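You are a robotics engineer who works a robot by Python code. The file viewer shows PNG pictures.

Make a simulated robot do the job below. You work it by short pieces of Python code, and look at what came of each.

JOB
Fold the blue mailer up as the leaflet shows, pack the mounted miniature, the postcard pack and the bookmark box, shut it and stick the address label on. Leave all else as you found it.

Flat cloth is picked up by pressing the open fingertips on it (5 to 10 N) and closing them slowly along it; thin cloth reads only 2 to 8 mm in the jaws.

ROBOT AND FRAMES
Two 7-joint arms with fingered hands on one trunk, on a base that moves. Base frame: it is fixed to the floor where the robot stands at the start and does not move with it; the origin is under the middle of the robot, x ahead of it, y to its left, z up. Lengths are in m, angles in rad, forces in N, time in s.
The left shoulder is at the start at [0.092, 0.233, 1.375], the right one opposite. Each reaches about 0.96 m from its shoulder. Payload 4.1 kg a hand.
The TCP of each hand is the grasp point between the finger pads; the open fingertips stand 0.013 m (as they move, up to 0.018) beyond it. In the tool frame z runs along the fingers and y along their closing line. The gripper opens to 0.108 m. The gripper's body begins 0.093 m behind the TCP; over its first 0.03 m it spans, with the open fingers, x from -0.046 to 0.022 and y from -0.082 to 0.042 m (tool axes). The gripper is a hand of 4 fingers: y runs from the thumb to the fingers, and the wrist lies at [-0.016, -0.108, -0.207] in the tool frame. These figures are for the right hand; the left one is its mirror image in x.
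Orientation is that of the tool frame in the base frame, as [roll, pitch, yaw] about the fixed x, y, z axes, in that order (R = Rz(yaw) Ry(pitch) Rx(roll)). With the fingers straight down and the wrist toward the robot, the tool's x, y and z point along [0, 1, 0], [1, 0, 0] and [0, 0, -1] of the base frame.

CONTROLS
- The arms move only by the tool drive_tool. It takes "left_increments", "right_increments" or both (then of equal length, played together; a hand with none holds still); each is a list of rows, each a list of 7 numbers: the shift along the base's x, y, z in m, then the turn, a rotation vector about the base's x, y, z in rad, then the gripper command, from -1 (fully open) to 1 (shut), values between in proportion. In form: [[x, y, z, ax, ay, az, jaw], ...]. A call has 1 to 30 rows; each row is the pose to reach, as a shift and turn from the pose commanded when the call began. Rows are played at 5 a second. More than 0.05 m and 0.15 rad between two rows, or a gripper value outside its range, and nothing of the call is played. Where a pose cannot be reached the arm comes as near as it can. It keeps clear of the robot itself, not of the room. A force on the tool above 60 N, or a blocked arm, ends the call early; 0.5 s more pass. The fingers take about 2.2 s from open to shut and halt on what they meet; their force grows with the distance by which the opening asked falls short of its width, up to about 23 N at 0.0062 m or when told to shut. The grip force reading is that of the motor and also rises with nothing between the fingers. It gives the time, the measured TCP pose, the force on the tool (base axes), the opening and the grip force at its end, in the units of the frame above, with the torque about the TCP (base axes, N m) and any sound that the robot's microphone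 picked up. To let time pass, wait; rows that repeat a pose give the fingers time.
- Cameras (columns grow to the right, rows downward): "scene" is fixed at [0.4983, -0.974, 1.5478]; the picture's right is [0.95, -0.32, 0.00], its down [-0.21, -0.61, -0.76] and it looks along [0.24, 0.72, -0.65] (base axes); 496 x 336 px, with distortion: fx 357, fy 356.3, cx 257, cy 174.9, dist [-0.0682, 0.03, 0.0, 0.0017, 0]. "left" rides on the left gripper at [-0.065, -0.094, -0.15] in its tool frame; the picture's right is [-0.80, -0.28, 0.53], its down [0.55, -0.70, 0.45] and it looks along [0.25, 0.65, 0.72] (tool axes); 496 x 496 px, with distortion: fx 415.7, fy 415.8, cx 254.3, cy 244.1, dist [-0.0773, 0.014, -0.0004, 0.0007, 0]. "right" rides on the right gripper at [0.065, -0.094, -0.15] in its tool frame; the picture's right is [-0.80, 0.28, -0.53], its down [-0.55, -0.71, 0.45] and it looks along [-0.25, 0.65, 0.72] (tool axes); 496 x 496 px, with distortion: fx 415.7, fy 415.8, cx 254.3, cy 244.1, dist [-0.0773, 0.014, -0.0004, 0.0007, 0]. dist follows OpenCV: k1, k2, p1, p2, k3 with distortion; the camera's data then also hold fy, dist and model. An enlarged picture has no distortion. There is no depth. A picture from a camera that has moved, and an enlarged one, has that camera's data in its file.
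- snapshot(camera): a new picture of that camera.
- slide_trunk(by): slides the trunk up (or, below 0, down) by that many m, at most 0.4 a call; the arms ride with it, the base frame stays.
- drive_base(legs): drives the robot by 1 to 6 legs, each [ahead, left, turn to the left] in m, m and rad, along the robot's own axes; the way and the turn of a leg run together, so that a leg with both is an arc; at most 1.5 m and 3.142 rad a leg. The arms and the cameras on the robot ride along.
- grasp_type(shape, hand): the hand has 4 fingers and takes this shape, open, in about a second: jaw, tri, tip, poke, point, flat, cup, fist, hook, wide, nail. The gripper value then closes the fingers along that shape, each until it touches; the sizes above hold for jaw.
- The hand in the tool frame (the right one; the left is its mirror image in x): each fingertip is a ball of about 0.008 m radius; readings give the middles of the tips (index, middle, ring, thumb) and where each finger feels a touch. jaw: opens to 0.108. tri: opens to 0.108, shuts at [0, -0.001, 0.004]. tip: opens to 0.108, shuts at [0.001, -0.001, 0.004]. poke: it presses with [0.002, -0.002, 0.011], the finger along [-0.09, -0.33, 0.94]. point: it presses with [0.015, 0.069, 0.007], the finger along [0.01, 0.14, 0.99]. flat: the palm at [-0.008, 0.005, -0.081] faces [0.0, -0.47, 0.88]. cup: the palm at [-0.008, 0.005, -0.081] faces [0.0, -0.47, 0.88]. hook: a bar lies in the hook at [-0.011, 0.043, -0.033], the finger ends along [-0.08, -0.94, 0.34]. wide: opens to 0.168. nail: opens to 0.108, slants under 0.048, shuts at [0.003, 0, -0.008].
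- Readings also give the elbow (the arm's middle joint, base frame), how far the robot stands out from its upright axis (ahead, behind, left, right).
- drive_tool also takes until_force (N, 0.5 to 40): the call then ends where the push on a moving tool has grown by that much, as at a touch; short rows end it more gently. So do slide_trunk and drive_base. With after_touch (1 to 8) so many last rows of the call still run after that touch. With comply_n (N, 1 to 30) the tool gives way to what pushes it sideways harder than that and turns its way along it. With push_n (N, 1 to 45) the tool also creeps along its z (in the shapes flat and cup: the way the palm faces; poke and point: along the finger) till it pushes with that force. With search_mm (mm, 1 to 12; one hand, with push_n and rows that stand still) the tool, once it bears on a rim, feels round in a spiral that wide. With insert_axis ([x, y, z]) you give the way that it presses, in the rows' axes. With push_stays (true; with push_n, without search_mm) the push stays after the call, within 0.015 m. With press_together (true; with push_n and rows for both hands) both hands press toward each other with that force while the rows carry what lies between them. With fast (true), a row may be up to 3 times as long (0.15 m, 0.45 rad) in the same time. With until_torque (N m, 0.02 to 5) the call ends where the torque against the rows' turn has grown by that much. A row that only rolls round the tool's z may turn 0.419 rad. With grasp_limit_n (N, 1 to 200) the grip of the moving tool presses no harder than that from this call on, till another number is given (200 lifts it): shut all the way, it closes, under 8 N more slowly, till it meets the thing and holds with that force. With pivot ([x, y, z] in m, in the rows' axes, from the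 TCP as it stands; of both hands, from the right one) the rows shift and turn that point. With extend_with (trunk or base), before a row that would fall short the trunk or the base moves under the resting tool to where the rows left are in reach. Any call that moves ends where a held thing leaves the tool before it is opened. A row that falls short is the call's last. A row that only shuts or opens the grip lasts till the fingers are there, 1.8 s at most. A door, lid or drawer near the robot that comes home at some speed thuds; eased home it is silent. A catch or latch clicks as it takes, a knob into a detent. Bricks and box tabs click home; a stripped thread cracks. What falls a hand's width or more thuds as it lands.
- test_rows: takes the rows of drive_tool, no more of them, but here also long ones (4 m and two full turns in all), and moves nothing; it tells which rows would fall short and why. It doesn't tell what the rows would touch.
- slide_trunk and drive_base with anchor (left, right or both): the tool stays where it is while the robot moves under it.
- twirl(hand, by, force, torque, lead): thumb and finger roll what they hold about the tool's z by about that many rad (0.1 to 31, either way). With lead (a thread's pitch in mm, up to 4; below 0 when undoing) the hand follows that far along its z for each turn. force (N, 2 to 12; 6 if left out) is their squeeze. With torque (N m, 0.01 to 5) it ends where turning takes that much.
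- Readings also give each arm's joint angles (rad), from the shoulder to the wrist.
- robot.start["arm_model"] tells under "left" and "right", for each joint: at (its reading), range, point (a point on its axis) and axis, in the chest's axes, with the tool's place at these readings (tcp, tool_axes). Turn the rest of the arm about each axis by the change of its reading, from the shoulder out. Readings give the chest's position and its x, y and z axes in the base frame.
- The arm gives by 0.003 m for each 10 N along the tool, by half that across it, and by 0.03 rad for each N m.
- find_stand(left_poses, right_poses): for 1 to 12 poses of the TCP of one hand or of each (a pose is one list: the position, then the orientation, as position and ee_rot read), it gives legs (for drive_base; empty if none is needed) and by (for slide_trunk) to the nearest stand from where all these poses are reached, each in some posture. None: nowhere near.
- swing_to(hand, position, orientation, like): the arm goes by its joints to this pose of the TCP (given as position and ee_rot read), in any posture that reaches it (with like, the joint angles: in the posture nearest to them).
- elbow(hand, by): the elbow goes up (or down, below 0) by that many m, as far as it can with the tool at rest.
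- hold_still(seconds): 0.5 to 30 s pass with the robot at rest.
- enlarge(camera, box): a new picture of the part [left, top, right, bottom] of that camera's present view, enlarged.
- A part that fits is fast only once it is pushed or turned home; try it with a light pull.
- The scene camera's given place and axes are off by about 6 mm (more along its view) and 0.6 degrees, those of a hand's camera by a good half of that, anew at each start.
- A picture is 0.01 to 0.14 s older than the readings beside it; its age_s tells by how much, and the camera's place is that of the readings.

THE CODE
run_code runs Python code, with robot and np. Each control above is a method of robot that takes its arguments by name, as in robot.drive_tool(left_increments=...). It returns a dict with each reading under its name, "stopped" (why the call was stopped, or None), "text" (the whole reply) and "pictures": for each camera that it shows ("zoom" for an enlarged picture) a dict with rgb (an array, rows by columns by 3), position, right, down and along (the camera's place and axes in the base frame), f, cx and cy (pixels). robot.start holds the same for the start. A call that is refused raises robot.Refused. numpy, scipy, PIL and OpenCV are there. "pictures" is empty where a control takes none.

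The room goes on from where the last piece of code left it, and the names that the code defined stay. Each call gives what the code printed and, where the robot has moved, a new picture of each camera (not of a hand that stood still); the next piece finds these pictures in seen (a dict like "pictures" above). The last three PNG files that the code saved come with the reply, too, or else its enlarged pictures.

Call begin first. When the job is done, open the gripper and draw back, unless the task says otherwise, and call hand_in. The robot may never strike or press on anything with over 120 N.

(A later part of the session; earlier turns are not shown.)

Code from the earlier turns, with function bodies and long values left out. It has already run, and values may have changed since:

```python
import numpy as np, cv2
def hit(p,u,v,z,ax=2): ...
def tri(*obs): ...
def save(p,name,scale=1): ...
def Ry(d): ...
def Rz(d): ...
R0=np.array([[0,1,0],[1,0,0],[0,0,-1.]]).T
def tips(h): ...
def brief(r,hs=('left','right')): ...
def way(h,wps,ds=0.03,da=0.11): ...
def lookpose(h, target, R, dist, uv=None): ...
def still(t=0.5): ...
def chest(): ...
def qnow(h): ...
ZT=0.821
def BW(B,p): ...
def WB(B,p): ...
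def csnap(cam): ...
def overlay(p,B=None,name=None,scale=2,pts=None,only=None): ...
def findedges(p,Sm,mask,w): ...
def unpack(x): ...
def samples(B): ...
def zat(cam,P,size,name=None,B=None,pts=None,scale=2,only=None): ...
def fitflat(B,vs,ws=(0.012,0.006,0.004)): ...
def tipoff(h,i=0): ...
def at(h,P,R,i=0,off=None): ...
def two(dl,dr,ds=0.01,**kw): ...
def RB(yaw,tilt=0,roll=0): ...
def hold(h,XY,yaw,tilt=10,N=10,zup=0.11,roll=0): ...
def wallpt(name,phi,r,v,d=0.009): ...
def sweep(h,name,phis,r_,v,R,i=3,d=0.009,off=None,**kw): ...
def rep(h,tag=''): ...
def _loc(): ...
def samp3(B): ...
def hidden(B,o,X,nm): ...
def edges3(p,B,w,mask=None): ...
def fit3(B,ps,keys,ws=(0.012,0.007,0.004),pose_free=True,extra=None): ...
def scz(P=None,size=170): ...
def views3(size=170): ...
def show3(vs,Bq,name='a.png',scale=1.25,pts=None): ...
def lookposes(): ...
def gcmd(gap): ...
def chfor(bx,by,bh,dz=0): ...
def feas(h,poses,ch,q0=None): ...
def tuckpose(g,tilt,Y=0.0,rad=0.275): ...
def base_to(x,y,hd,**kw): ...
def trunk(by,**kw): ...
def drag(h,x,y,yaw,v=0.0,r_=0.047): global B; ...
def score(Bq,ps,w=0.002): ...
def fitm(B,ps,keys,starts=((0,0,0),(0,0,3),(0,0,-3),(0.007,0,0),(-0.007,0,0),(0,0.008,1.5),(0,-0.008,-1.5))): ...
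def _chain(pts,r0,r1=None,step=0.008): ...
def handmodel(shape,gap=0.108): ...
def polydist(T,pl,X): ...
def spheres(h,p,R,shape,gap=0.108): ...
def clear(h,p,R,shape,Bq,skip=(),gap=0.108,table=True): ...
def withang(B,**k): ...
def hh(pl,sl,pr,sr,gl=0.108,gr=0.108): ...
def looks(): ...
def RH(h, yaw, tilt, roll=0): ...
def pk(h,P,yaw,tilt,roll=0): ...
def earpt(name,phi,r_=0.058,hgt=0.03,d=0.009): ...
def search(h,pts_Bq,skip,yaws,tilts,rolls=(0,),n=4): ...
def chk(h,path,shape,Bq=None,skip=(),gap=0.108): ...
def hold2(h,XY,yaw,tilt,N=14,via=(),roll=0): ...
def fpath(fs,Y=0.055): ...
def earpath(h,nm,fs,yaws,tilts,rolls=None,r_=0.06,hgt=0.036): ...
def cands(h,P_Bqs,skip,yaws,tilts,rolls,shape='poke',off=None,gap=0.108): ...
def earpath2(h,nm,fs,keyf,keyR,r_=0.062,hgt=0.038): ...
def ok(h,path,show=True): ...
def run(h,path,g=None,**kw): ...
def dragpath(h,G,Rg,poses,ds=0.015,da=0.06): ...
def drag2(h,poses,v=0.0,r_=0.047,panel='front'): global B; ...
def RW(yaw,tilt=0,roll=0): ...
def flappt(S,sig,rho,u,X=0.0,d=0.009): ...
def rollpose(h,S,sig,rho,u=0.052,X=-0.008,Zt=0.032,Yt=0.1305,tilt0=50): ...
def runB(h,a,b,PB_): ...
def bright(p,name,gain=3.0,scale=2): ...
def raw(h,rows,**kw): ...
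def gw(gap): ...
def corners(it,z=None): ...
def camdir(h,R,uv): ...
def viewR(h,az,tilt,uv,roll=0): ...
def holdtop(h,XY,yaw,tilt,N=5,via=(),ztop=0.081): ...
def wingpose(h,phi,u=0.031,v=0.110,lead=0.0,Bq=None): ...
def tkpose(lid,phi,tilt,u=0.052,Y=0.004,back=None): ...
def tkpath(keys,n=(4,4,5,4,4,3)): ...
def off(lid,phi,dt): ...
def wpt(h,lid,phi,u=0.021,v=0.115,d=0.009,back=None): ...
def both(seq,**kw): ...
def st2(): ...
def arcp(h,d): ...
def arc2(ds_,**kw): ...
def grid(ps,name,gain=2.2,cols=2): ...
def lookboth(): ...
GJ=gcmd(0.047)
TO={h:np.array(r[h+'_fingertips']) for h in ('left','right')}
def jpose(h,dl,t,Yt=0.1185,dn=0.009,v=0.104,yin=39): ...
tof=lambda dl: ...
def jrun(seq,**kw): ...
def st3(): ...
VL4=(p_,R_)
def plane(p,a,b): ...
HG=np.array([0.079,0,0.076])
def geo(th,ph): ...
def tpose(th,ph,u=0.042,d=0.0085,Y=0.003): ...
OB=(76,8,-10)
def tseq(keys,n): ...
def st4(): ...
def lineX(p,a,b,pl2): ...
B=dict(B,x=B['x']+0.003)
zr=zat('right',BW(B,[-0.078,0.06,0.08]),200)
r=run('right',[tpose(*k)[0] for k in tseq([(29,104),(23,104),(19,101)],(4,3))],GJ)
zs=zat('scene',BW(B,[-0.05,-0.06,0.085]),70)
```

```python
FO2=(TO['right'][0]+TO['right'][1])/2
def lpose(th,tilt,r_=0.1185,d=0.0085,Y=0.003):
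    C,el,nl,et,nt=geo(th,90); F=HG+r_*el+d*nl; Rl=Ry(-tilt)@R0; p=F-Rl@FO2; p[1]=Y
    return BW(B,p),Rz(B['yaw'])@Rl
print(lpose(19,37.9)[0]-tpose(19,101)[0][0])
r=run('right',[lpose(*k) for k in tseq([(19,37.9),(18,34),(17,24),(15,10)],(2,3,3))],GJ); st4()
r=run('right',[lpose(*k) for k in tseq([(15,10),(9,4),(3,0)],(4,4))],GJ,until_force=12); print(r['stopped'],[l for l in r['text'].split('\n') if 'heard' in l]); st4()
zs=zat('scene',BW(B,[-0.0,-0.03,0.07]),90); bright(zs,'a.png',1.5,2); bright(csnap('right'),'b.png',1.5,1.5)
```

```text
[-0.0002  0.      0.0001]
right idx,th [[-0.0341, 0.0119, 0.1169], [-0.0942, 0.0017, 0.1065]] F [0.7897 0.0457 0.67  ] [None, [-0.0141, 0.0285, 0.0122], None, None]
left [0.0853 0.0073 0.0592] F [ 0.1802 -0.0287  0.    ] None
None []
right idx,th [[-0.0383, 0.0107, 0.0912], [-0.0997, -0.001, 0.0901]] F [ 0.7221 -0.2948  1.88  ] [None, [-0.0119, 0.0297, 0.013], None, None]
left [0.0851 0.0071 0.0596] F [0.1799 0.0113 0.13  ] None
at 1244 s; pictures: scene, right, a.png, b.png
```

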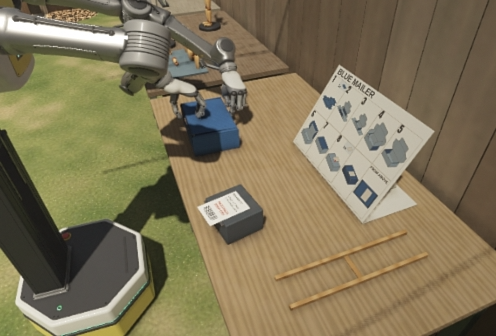

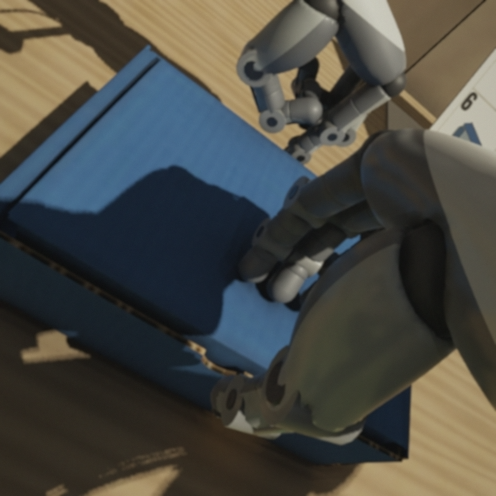

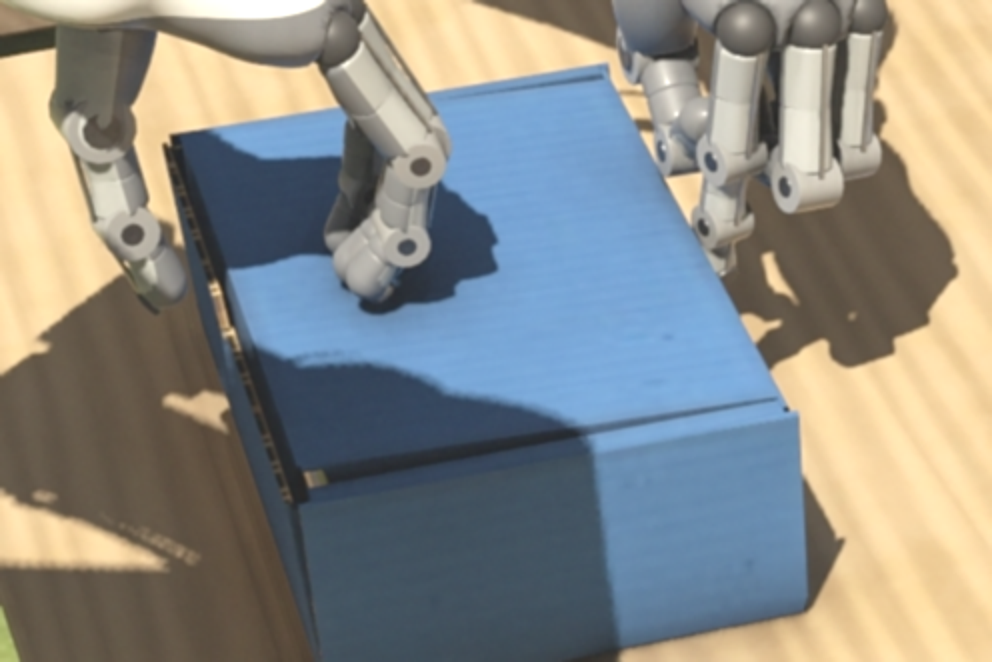

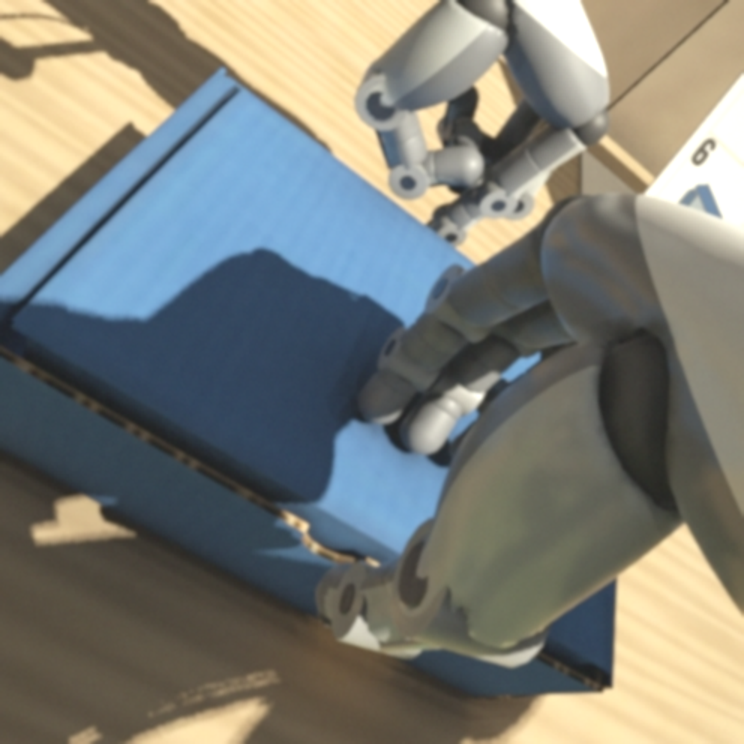

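```python
r=raw('right',[[0,0,-z,0,0,0,GJ] for z in np.arange(0.0015,0.0136,0.0015)],until_force=6); st4()
r=still(2.0); st4()
zs=zat('scene',BW(B,[-0.0,-0.03,0.07]),90); bright(zs,'a.png',1.5,2); bright(csnap('right'),'b.png',1.5,1.5)
```

```text
right stop stopped in row 9 (right hand): the force on the tool changed by as muc [0.5969 0.141  0.9079] gap 0.0435 gf 0.2 F [0.3, -1.5, 3.7] []
right idx,th [[-0.0361, 0.0102, 0.0833], [-0.0979, -0.0017, 0.0822]] F [-0.2428 -0.9918  3.24  ] [[0.0129, 0.0323, 0.0133], [-0.0139, 0.0298, 0.0141], None, None]
left [0.0844 0.0072 0.0605] F [ 0.5906 -0.0857  0.14  ] None
right idx,th [[-0.0355, 0.0098, 0.0834], [-0.0979, -0.0021, 0.082]] F [0.4152 0.663  2.45  ] [[0.0129, 0.0328, 0.0122], None, None, None]
left [0.0845 0.0071 0.0603] F [ 0.1413 -0.179  -0.1   ] None
at 1250 s; pictures: scene, right, a.png, b.png
```

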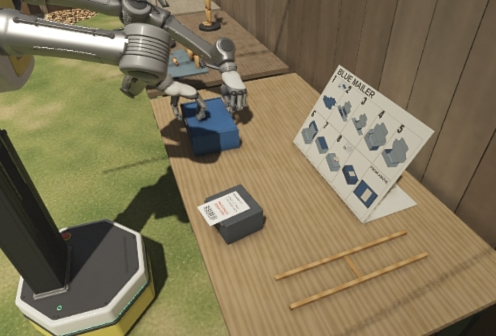

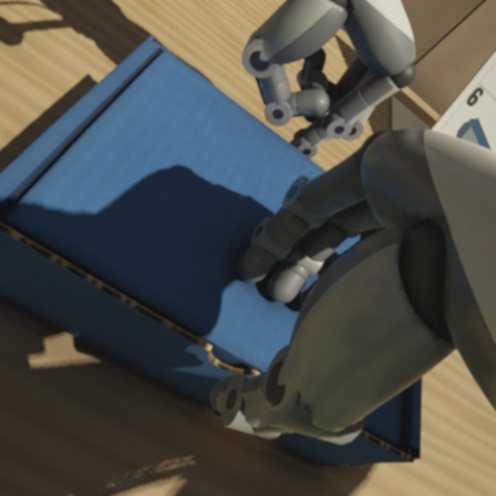

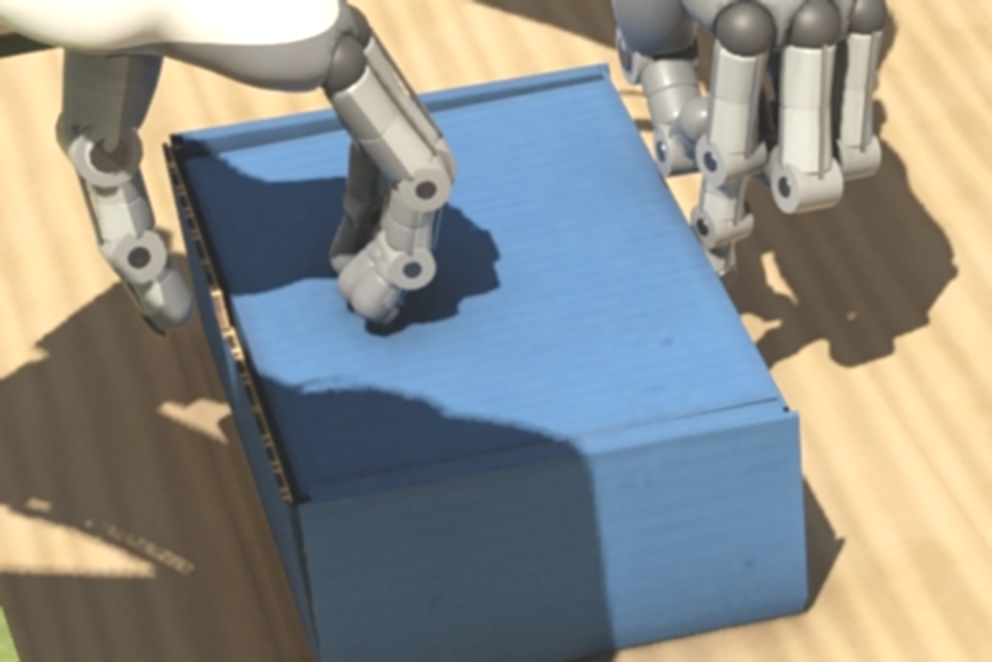

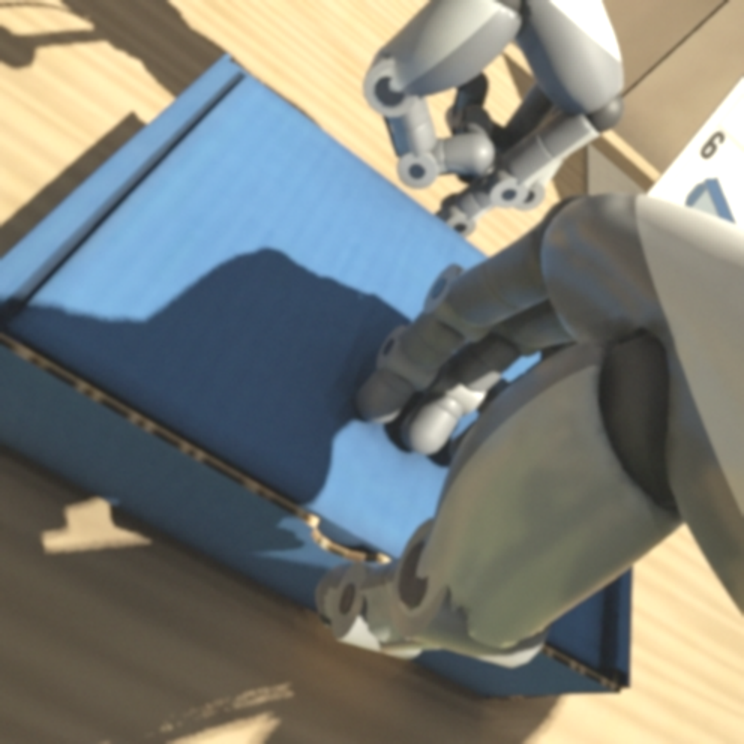

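```python
r=raw('right',[[0,0,z,0,0,0,GJ] for z in (0.001,0.002,0.004,0.006,0.009,0.013,0.02,0.03,0.045)]); r=still(0.6); print(r.get('right_touch'))
z0=zat('scene',BW(B,[-0.0,-0.03,0.07]),90)
run('left',way('left',[pk('left',BW(B,[0.10,0.006,0.065]),*OB),pk('left',BW(B,[0.10,0.03,0.12]),*OB),pk('left',BW(B,[0.06,0.16,0.20]),*OB),VL4],ds=0.025))
run('right',way('right',[(BW(B,[-0.07,-0.10,0.2]),RB(20,5)),(BW(B,[-0.07,-0.22,0.26]),RB(40,12))],ds=0.025),GJ)
still(1.0); z1=zat('scene',BW(B,[-0.0,-0.03,0.07]),90)
still(30); z2=zat('scene',BW(B,[-0.0,-0.03,0.07]),90)
grid([z0,z1,z2],'a.png',gain=1.3,cols=3)
zl=zat('left',BW(B,[-0.0,0,0.06]),260,'b.png',scale=2); zr=zat('right',BW(B,[-0.0,0,0.06]),280,'c.png',scale=2)
```

```text
right stop  [0.5939 0.1428 0.9515] gap 0.0451 gf 0.0 F [0.0, -0.7, -0.2] []
None
at 1291 s; pictures: scene, right, left, a.png, b.png, c.png
```

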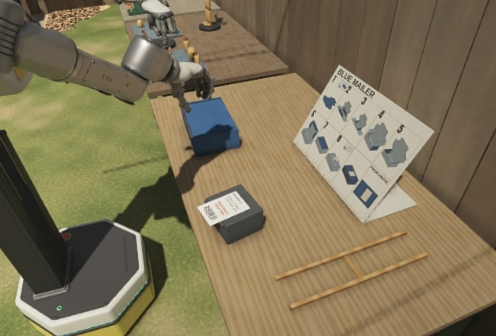

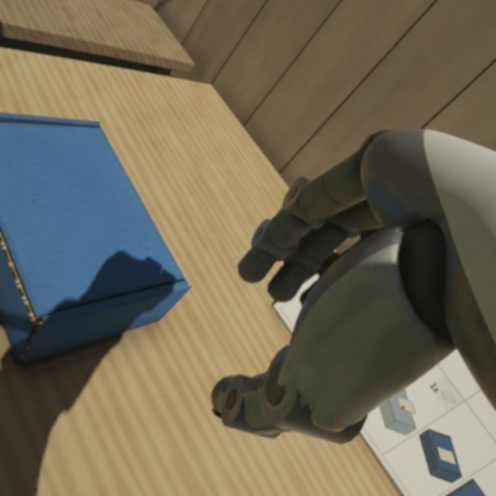

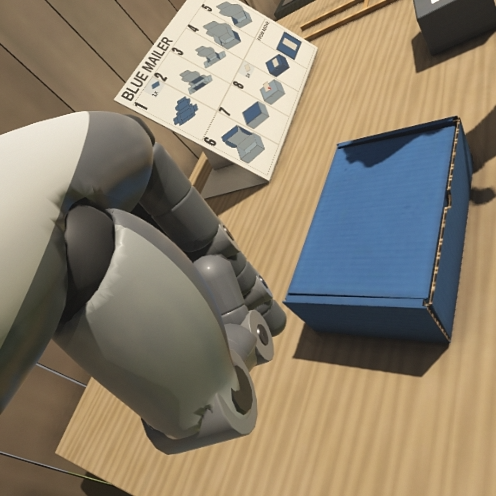

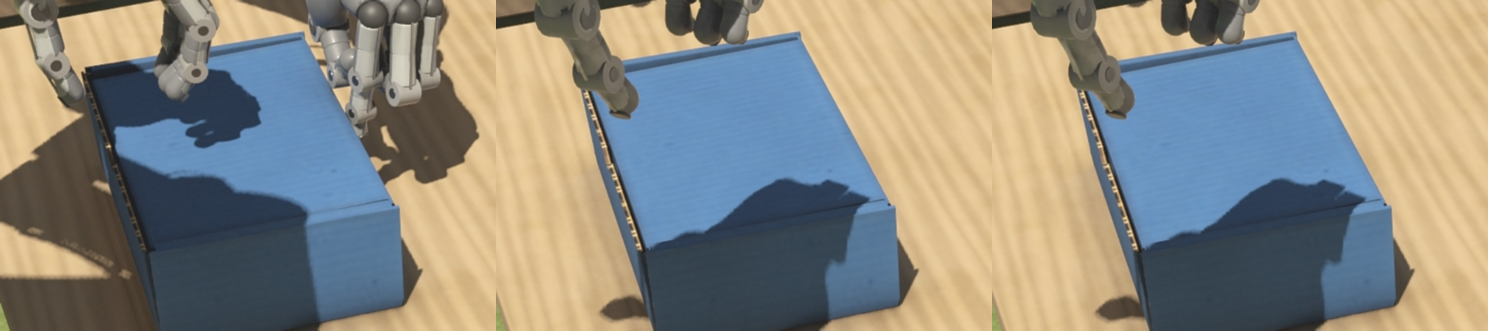

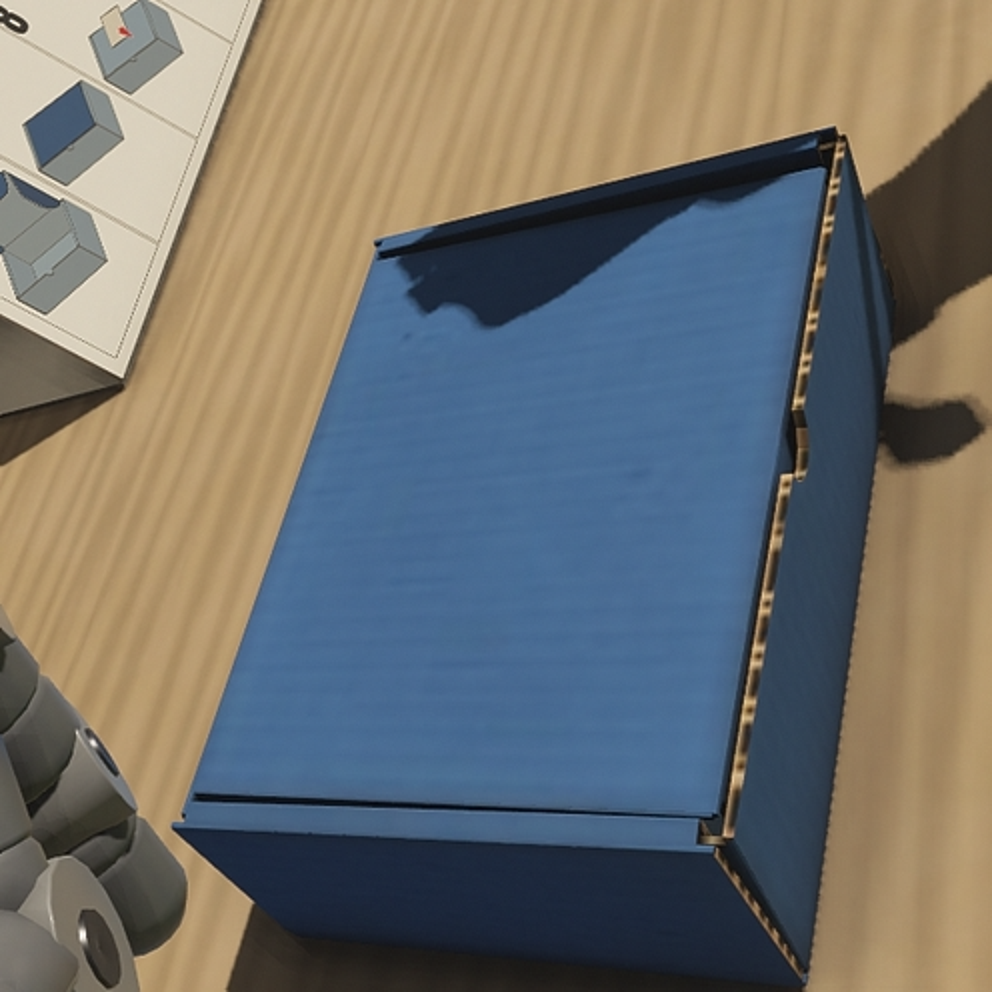

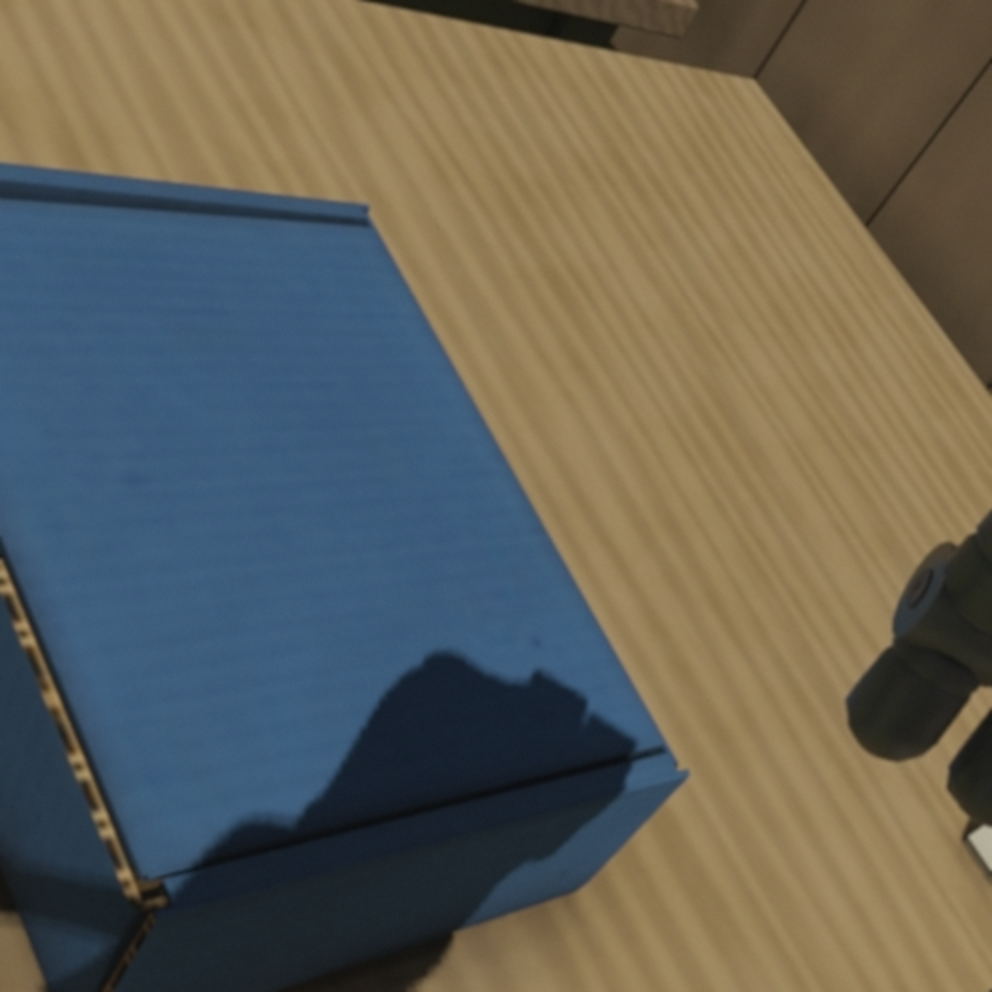

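```python
B=withang(B,lid=91,tuck=88); BOX3=dict(B)
r=base_to(-0.08,-0.2,0); still(0.5)
D0=np.array([0.61,-0.29,0.895])
R_,yw,el=viewR('left',-62,20,(380,200)); p_=lookpose('left',D0,R_,0.36,(380,200)); print(p_,yw,el)
R2,yw2,el2=viewR('right',35,5,(110,230)); p2=lookpose('right',D0,R2,0.34,(110,230)); print(p2,yw2,el2)
run('left',way('left',[(p_+[0,0,0.05],R_),(p_,R_)])); run('right',way('right',[(p2,R2)]),GJ); still(0.8)
dl=zat('left',D0,260,'a.png',scale=2); dr=zat('right',D0,260,'b.png',scale=2); dsn=zat('scene',D0,100,'c.png',scale=2)
```

```text
base [-0.0754, -0.213, 0.012] None
[ 0.5952 -0.1071  0.9794] -58.752873835522834 -32.45791933453325
[ 0.563  -0.4113  1.0218] 30.934180818592147 -52.042832973062914
at 1300 s; pictures: scene, right, left, a.png, b.png, c.png
```

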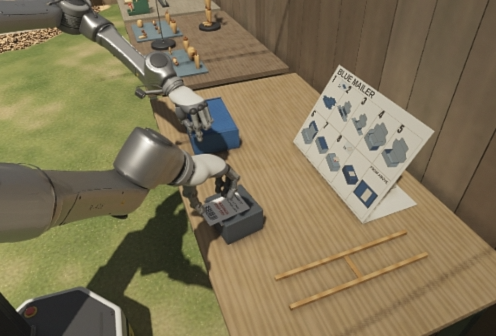

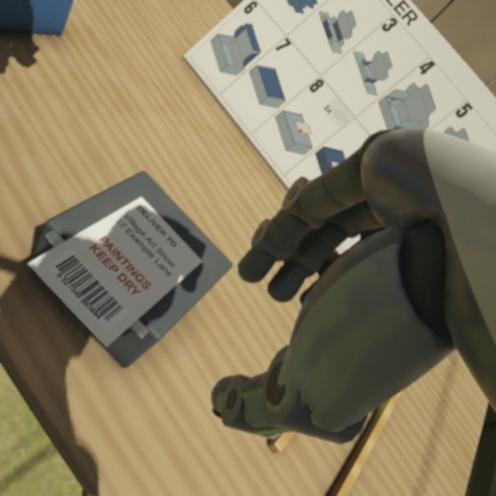

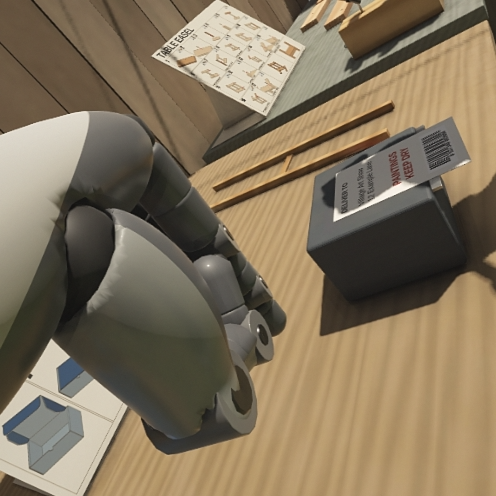

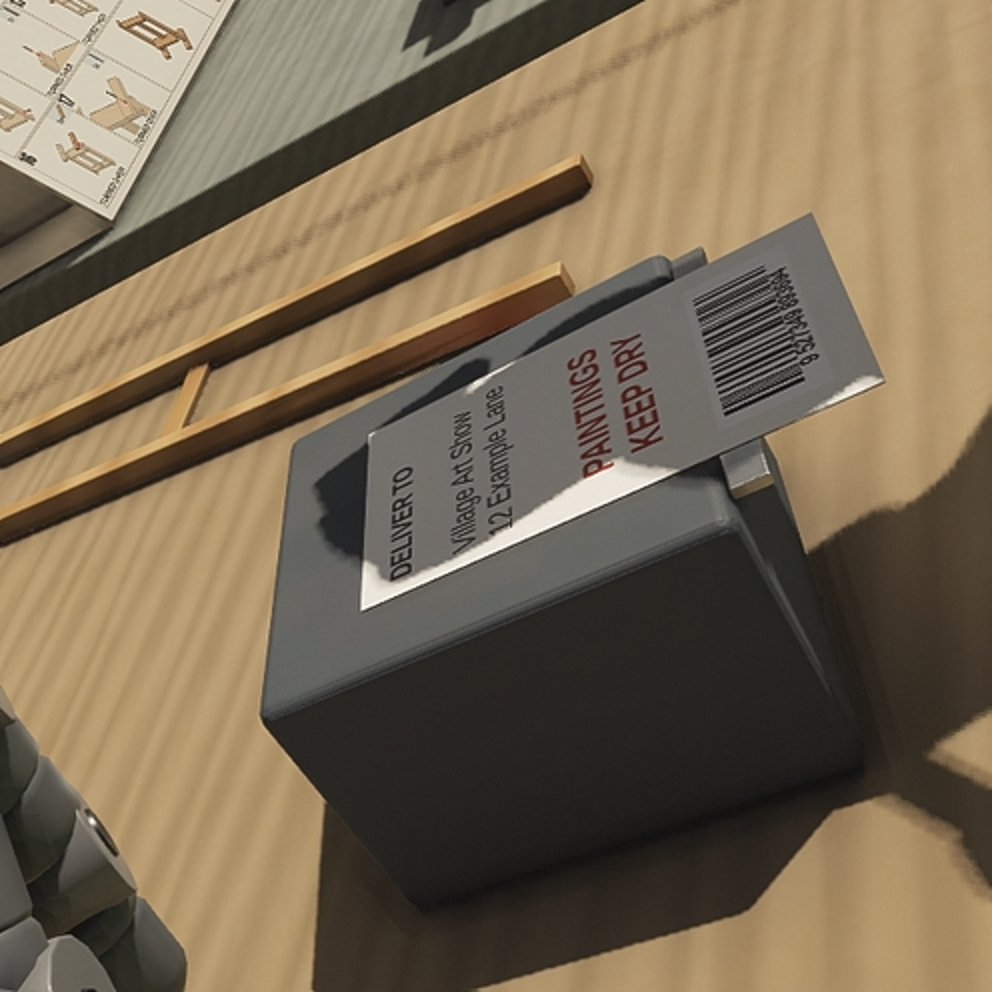

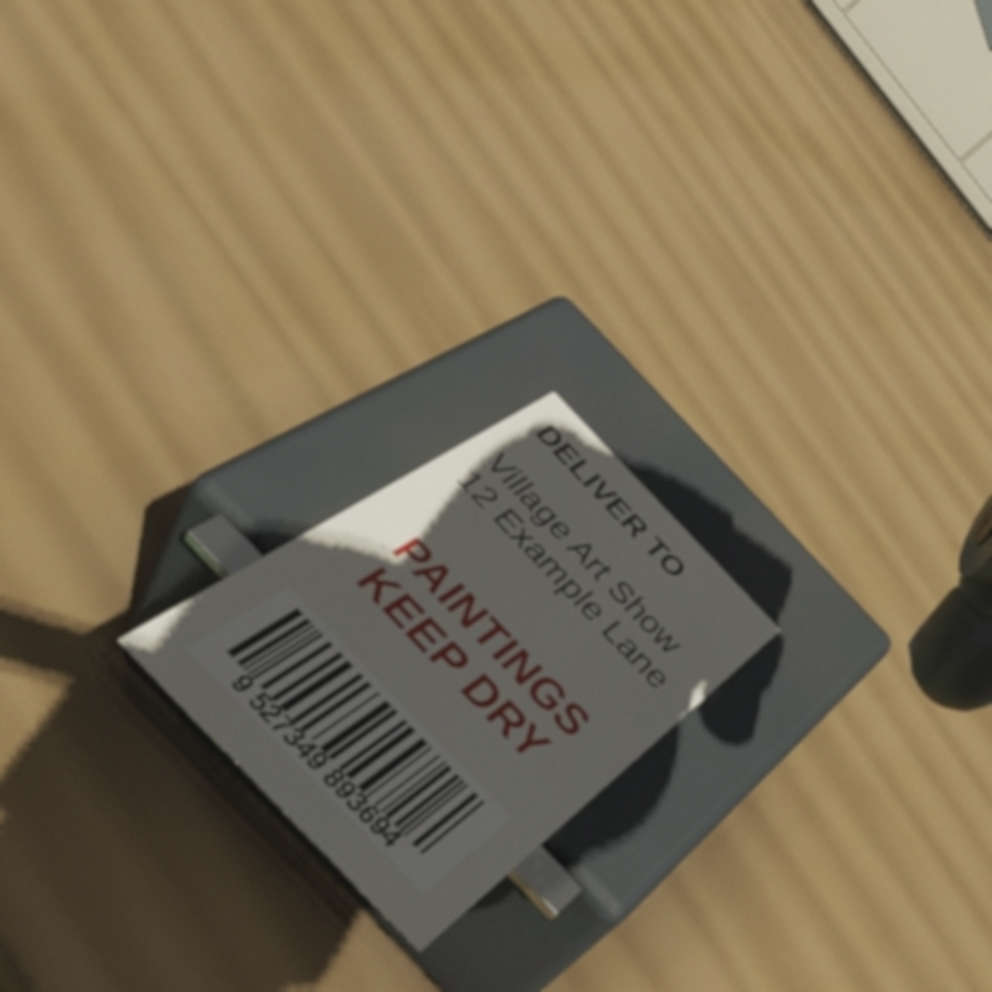

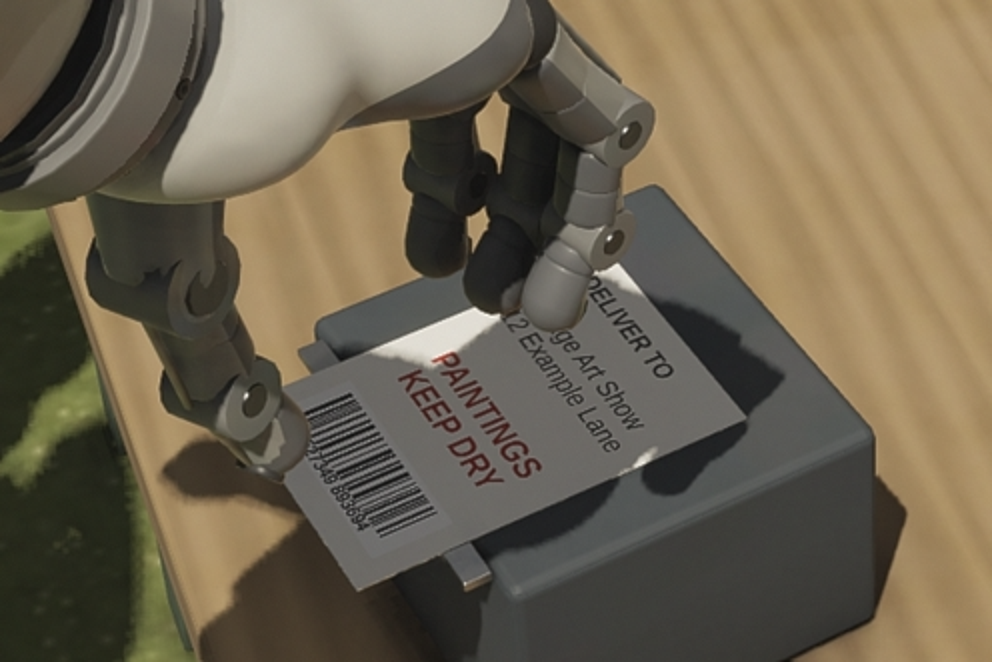

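```python
LP={}
for n,a,b in (('FL',(361,610),(554,391)),('FR',(369,433),(781,630)),('NL',(885,381),(117,639)),('NR',(812,212),(421,951)),('barL',(772,476),(186,536)),('barR',(703,248),(556,910)),('topFL',(263,715),(565,297)),('topFR',(293,445),(889,645))):
    X,e=tri((dl,a[0]/2,a[1]/2),(dr,b[0]/2,b[1]/2)); LP[n]=X; print(n,X,e)
print('len',np.linalg.norm(LP['FL']-LP['NL']),np.linalg.norm(LP['FR']-LP['NR']),'wid',np.linalg.norm(LP['FL']-LP['FR']),np.linalg.norm(LP['NL']-LP['NR']))
d=(LP['FL']+LP['FR']-LP['NL']-LP['NR']); print('yaw',np.degrees(np.arctan2(d[1],d[0])),'pitch',np.degrees(np.arctan2(d[2],np.hypot(d[0],d[1]))))
print('base near-left',hit(dl,865/2,768/2,ZT),'base far-left',hit(dl,420/2,912/2,ZT))
d/=np.linalg.norm(d); N0=(LP['NL']+LP['NR'])/2; print('overhang',((LP['barL']+LP['barR'])/2-N0)@d,'base',(hit(dl,865/2,768/2,ZT)-N0)@d)
```

```text
FL [ 0.6509 -0.2712  0.8936] [0.0003, 0.0003]
FR [ 0.6687 -0.3461  0.8932] [0.0002, 0.0002]
NL [ 0.5386 -0.2973  0.8937] [0.0003, 0.0003]
NR [ 0.5564 -0.3722  0.8931] [0.0005, 0.0005]
barL [ 0.5597 -0.2806  0.8915] [0.0004, 0.0004]
barR [ 0.583  -0.3776  0.8919] [0.0008, 0.0008]
topFL [ 0.6721 -0.2456  0.8911] [0.0001, 0.0001]
topFR [ 0.6997 -0.3601  0.8894] [0.0004, 0.0004]
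len 0.11528954819250434 0.1152732613400628 wid 0.07697895563233444 0.07698930473526457
yaw 13.071229878783475 pitch 0.02223367913695812
base near-left [ 0.5652 -0.2648  0.821 ] base far-left [ 0.6683 -0.2398  0.821 ]
overhang 0.024433701270746813 base 0.03301902876682295
at 1300 s; pictures: none, as the robot has not moved
```

```python
R_,yw,el=viewR('left',-12,25,(380,200)); p_=lookpose('left',[0.975,-0.33,0.885],R_,0.40,(380,200)); print(p_,yw,el)
run('right',way('right',[([0.50,-0.50,1.05],RW(20,20))]),GJ)
run('left',way('left',[(p_,R_)])); still(0.8)
lf=zat('left',[0.975,-0.33,0.885],230,'a.png',scale=2)
```

```text
[ 0.7843 -0.2149  0.9732] -8.912026201695088 -27.459473304150315
at 1304 s; pictures: scene, right, left, a.png
```

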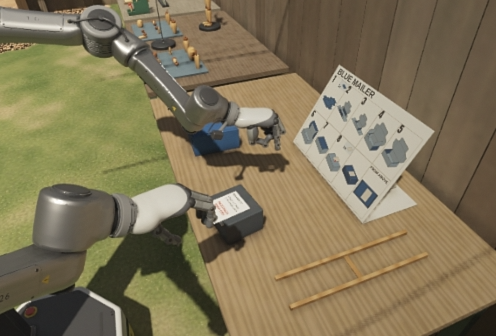

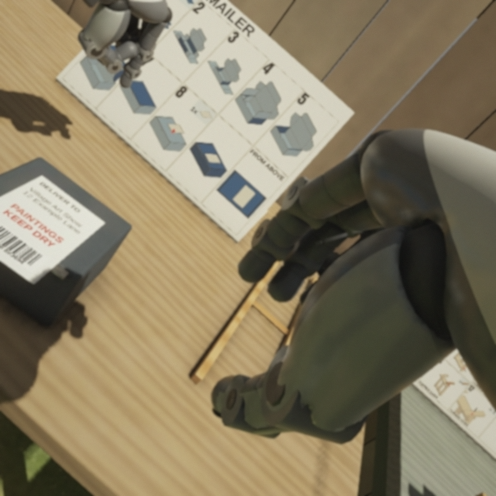

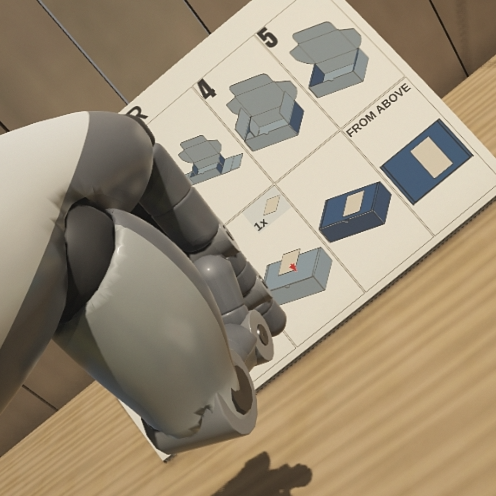

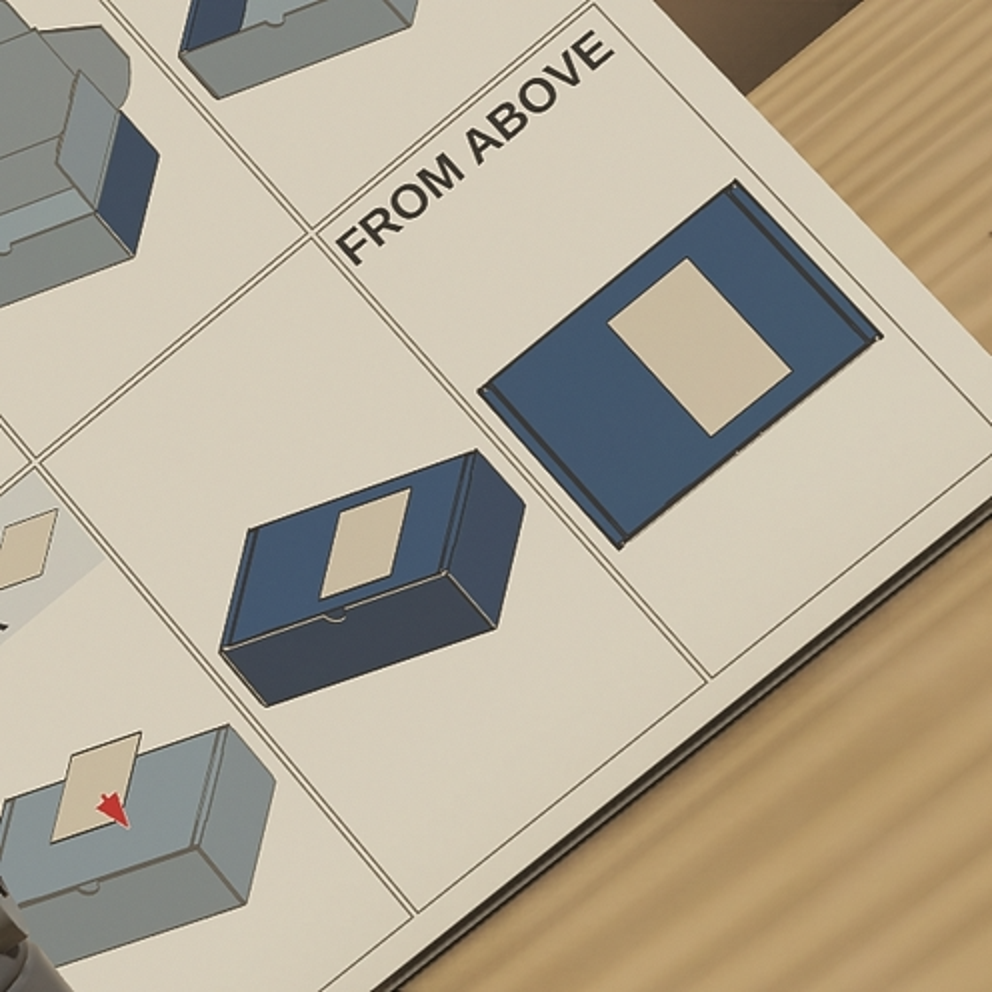

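```python
H,_=cv2.findHomography(np.array([(478,391),(736,180),(882,337),(620,549)],float),np.array([(0.0805,0.123),(0.0805,-0.123),(-0.0805,-0.123),(-0.0805,0.123)]))
Lb=cv2.perspectiveTransform(np.array([[(607,323),(687,257),(792,371),(711,437)]],float),H)[0]; print(Lb,Lb.mean(0))
LYAW=13.07; N0=(LP['NL']+LP['NR'])/2; LD=Rz(LYAW)@np.array([1,0,0.]); LN=Rz(LYAW)@np.array([0,1,0.])
def gpose(s,tilt,dz=0.0,lat=0.006): return at('right',N0+LD*s+LN*lat+[0,0,dz],RW(LYAW,tilt),off=[0.001,0,0.0035])
for tl in (60,68,75):
    p,R=gpose(0.012,tl); X,r_,tag=spheres('right',p,R,'jaw',0.026)
    dt=np.hypot(np.maximum(X[:,2]-ZT,0),np.maximum(0.495-0.047*X[:,1]-X[:,0],0))-r_
    print(tl,p,'table',dt.min().round(4),tag[dt.argmin()],'reach along',((X-N0)@LD+r_).max().round(4),feas('right',[gpose(-0.04,tl),(p,R)],chest(),qnow('right')),feas('right',[gpose(-0.04,tl),(p,R)],chfor(-0.15,-0.25,5,-0.08),qnow('right')))
print(qnow('right'),qnow('left'),chest()[0])
```

```text
[[ 0.0583  0.0182]
 [ 0.0587 -0.0582]
 [-0.0579 -0.0581]
 [-0.0582  0.0182]] [ 0.0002 -0.02  ]
60 [ 0.5551 -0.3278  0.8951] table 0.0469 ttip reach along 0.0309 ['0.72/j7', '0.69/j7'] ['0.82/j4', '0.96/j7']
68 [ 0.5549 -0.3279  0.8947] table 0.0419 th reach along 0.0283 ['0.57/j7', '0.52/j7'] ['0.76/j7', '0.70/j7']
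75 [ 0.5548 -0.3279  0.8943] table 0.0345 th reach along 0.0259 ['0.47/j7', '0.42/j7'] ['0.63/j7', '0.55/j7']
[ 1.101  1.559 -1.724  2.22  -0.232 -0.534  1.848] [ 1.381  0.396 -1.88   1.079  0.18  -0.66   1.981] [-0.0697 -0.213   1.313 ]
at 1304 s; pictures: none, as the robot has not moved
```

```python
run('left',way('left',[([0.62,-0.05,1.06],RW(-40,20))]))
r=base_to(-0.14,-0.24,3); trunk(-0.05); still(0.5)
R_,yw,el=viewR('left',LYAW-88,32,(380,200)); p_=lookpose('left',N0+[0,0,0.0],R_,0.38,(380,200)); print(p_,yw,el,clear('left',p_,R_,'poke',B))
pl=way('left',[(p_+[0,0,0.05],R_),(p_,R_)]); print(chk('left',pl,'poke')); run('left',pl)
g0=gcmd(0.026); h='right'
pa=gpose(-0.04,70); path=way(h,[([0.45,-0.40,0.97],RW(LYAW,55)),(pa[0]+[0,0,0.02],pa[1]),pa],ds=0.025)
def tabl(h,path,shape='jaw',gap=0.026):
    o=1
    for p,R in path:
        X,r_,tag=spheres(h,p,R,shape,gap); o=min(o,(np.hypot(np.maximum(X[:,2]-ZT,0),np.maximum(0.495-0.047*X[:,1]-X[:,0],0))-r_).min())
    return o
print(tabl(h,path)); run(h,path,g0)
r=still(0.8); brief(r,(h,)); print(tips(h),qnow(h))
zat('left',N0,200,'a.png',scale=1.6); save(csnap('right'),'b.png',1.6); zat('scene',N0,120,'c.png',scale=1.6)
```

```text
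base [-0.1411, -0.2394, 0.048] None
chest [-0.1377, -0.2365, 1.2635] None
[ 0.5659 -0.1219  0.9488] -72.0052041255323 -20.46143020978496 (0.1042, 'th', 'sideR')
(0.1042, 'th', 'sideR')
0.04633211424729106
t=1315.6 stop=None
  r p=[ 0.505  -0.3402  0.8948] e=[109.8   0.1 102.8] F=[ 0.2 -0.8  0.5] gap=0.0236 gf=0.0
  | left_mean force: [0.09, 0.13, 0.17]
  | right_mean force: [-0.29, -0.2, -0.09]
[[ 0.514  -0.3297  0.9127]
 [ 0.5184 -0.3475  0.9131]
 [ 0.5175 -0.3651  0.9148]
 [ 0.5006 -0.3424  0.8741]] [ 0.681  0.75  -1.555  1.508 -1.309 -1.33   2.4  ]
at 1316 s; pictures: scene, right, left, a.png, b.png, c.png
```

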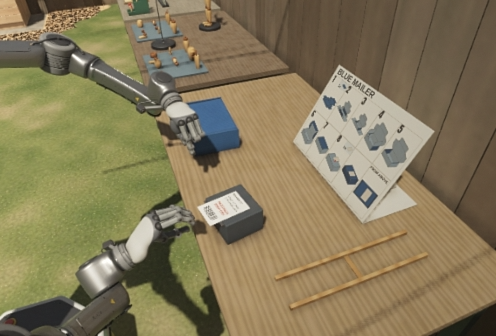

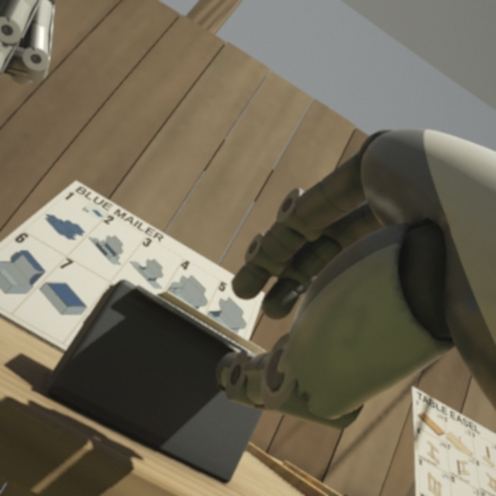

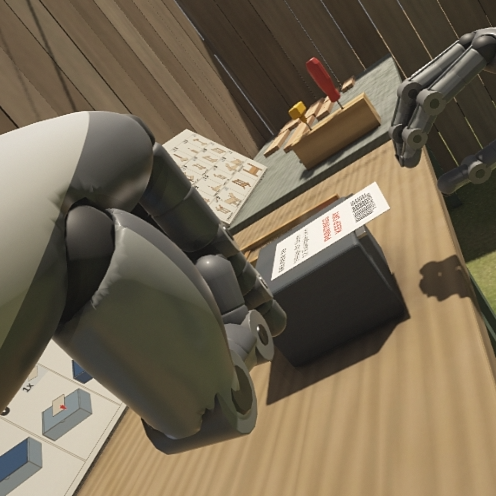

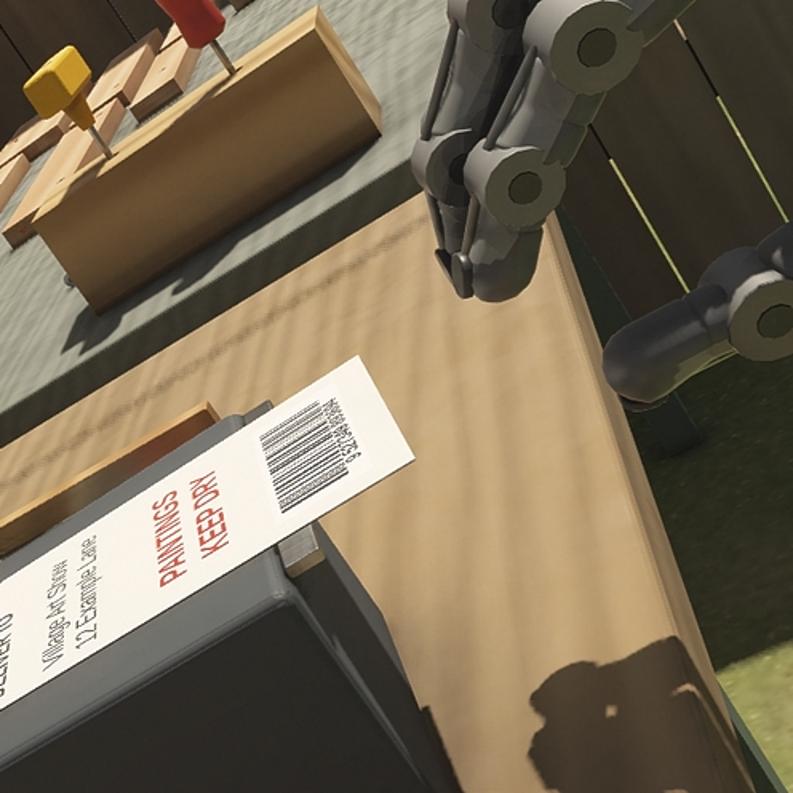

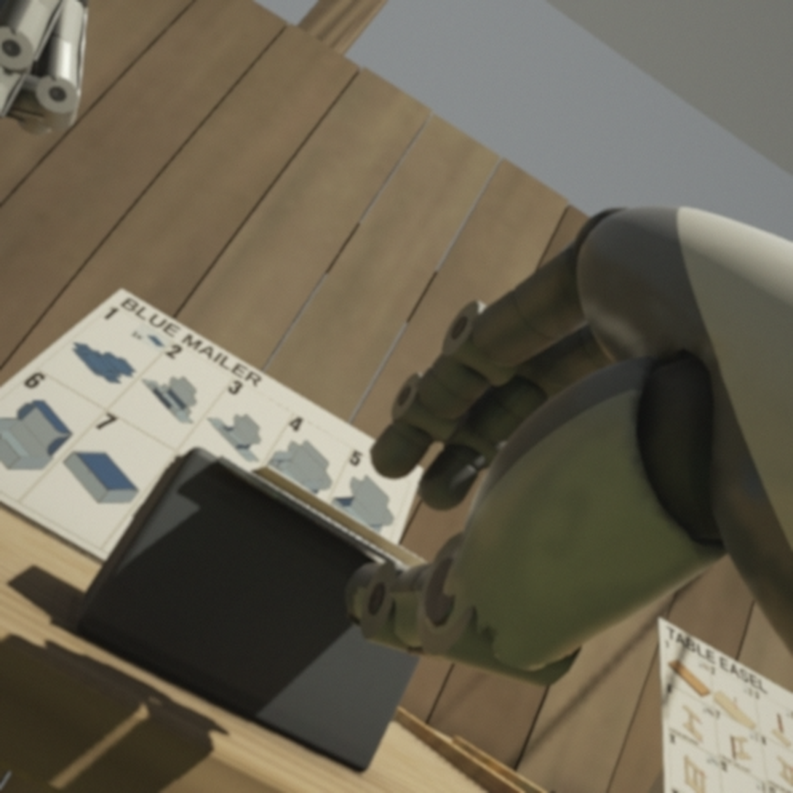

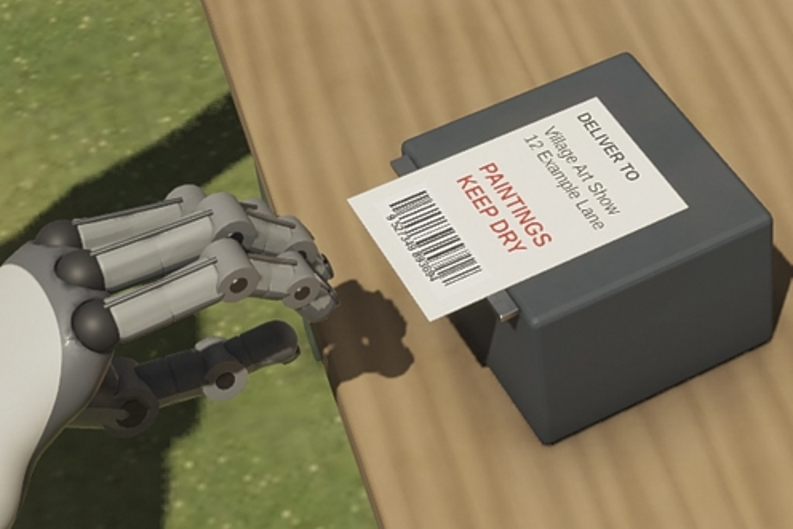

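```python
r=run(h,way(h,[gpose(0.014,70)],ds=0.006),g0,until_force=1.5); print(r['stopped'])
r=still(0.8); brief(r,(h,)); T_=tips(h); print((T_-N0)@LD,(T_-N0)@LN,T_[:,2]-N0[2])
zat('left',N0,140,'a.png',scale=1.6,pts=T_); zat('right',N0+LD*0.014,220,'b.png',scale=1.6,pts=[LP['NL'],LP['NR'],LP['barL']]); zat('scene',N0,90,'c.png',scale=1.6)
```

```text
None
t=1319.0 stop=None
  r p=[ 0.5559 -0.3258  0.8945] e=[110.1  -0.1 103.3] F=[-0.9  0.9 -0.3] gap=0.0236 gf=0.1
  | left_mean force: [-0.14, 0.06, -0.1]
  | right_mean force: [0.22, 0.32, -0.02]
[0.0214 0.0218 0.017  0.0053] [ 0.015  -0.0033 -0.0203  0.0057] [ 0.019   0.0193  0.021  -0.0196]
at 1319 s; pictures: scene, right, a.png, b.png, c.png
```

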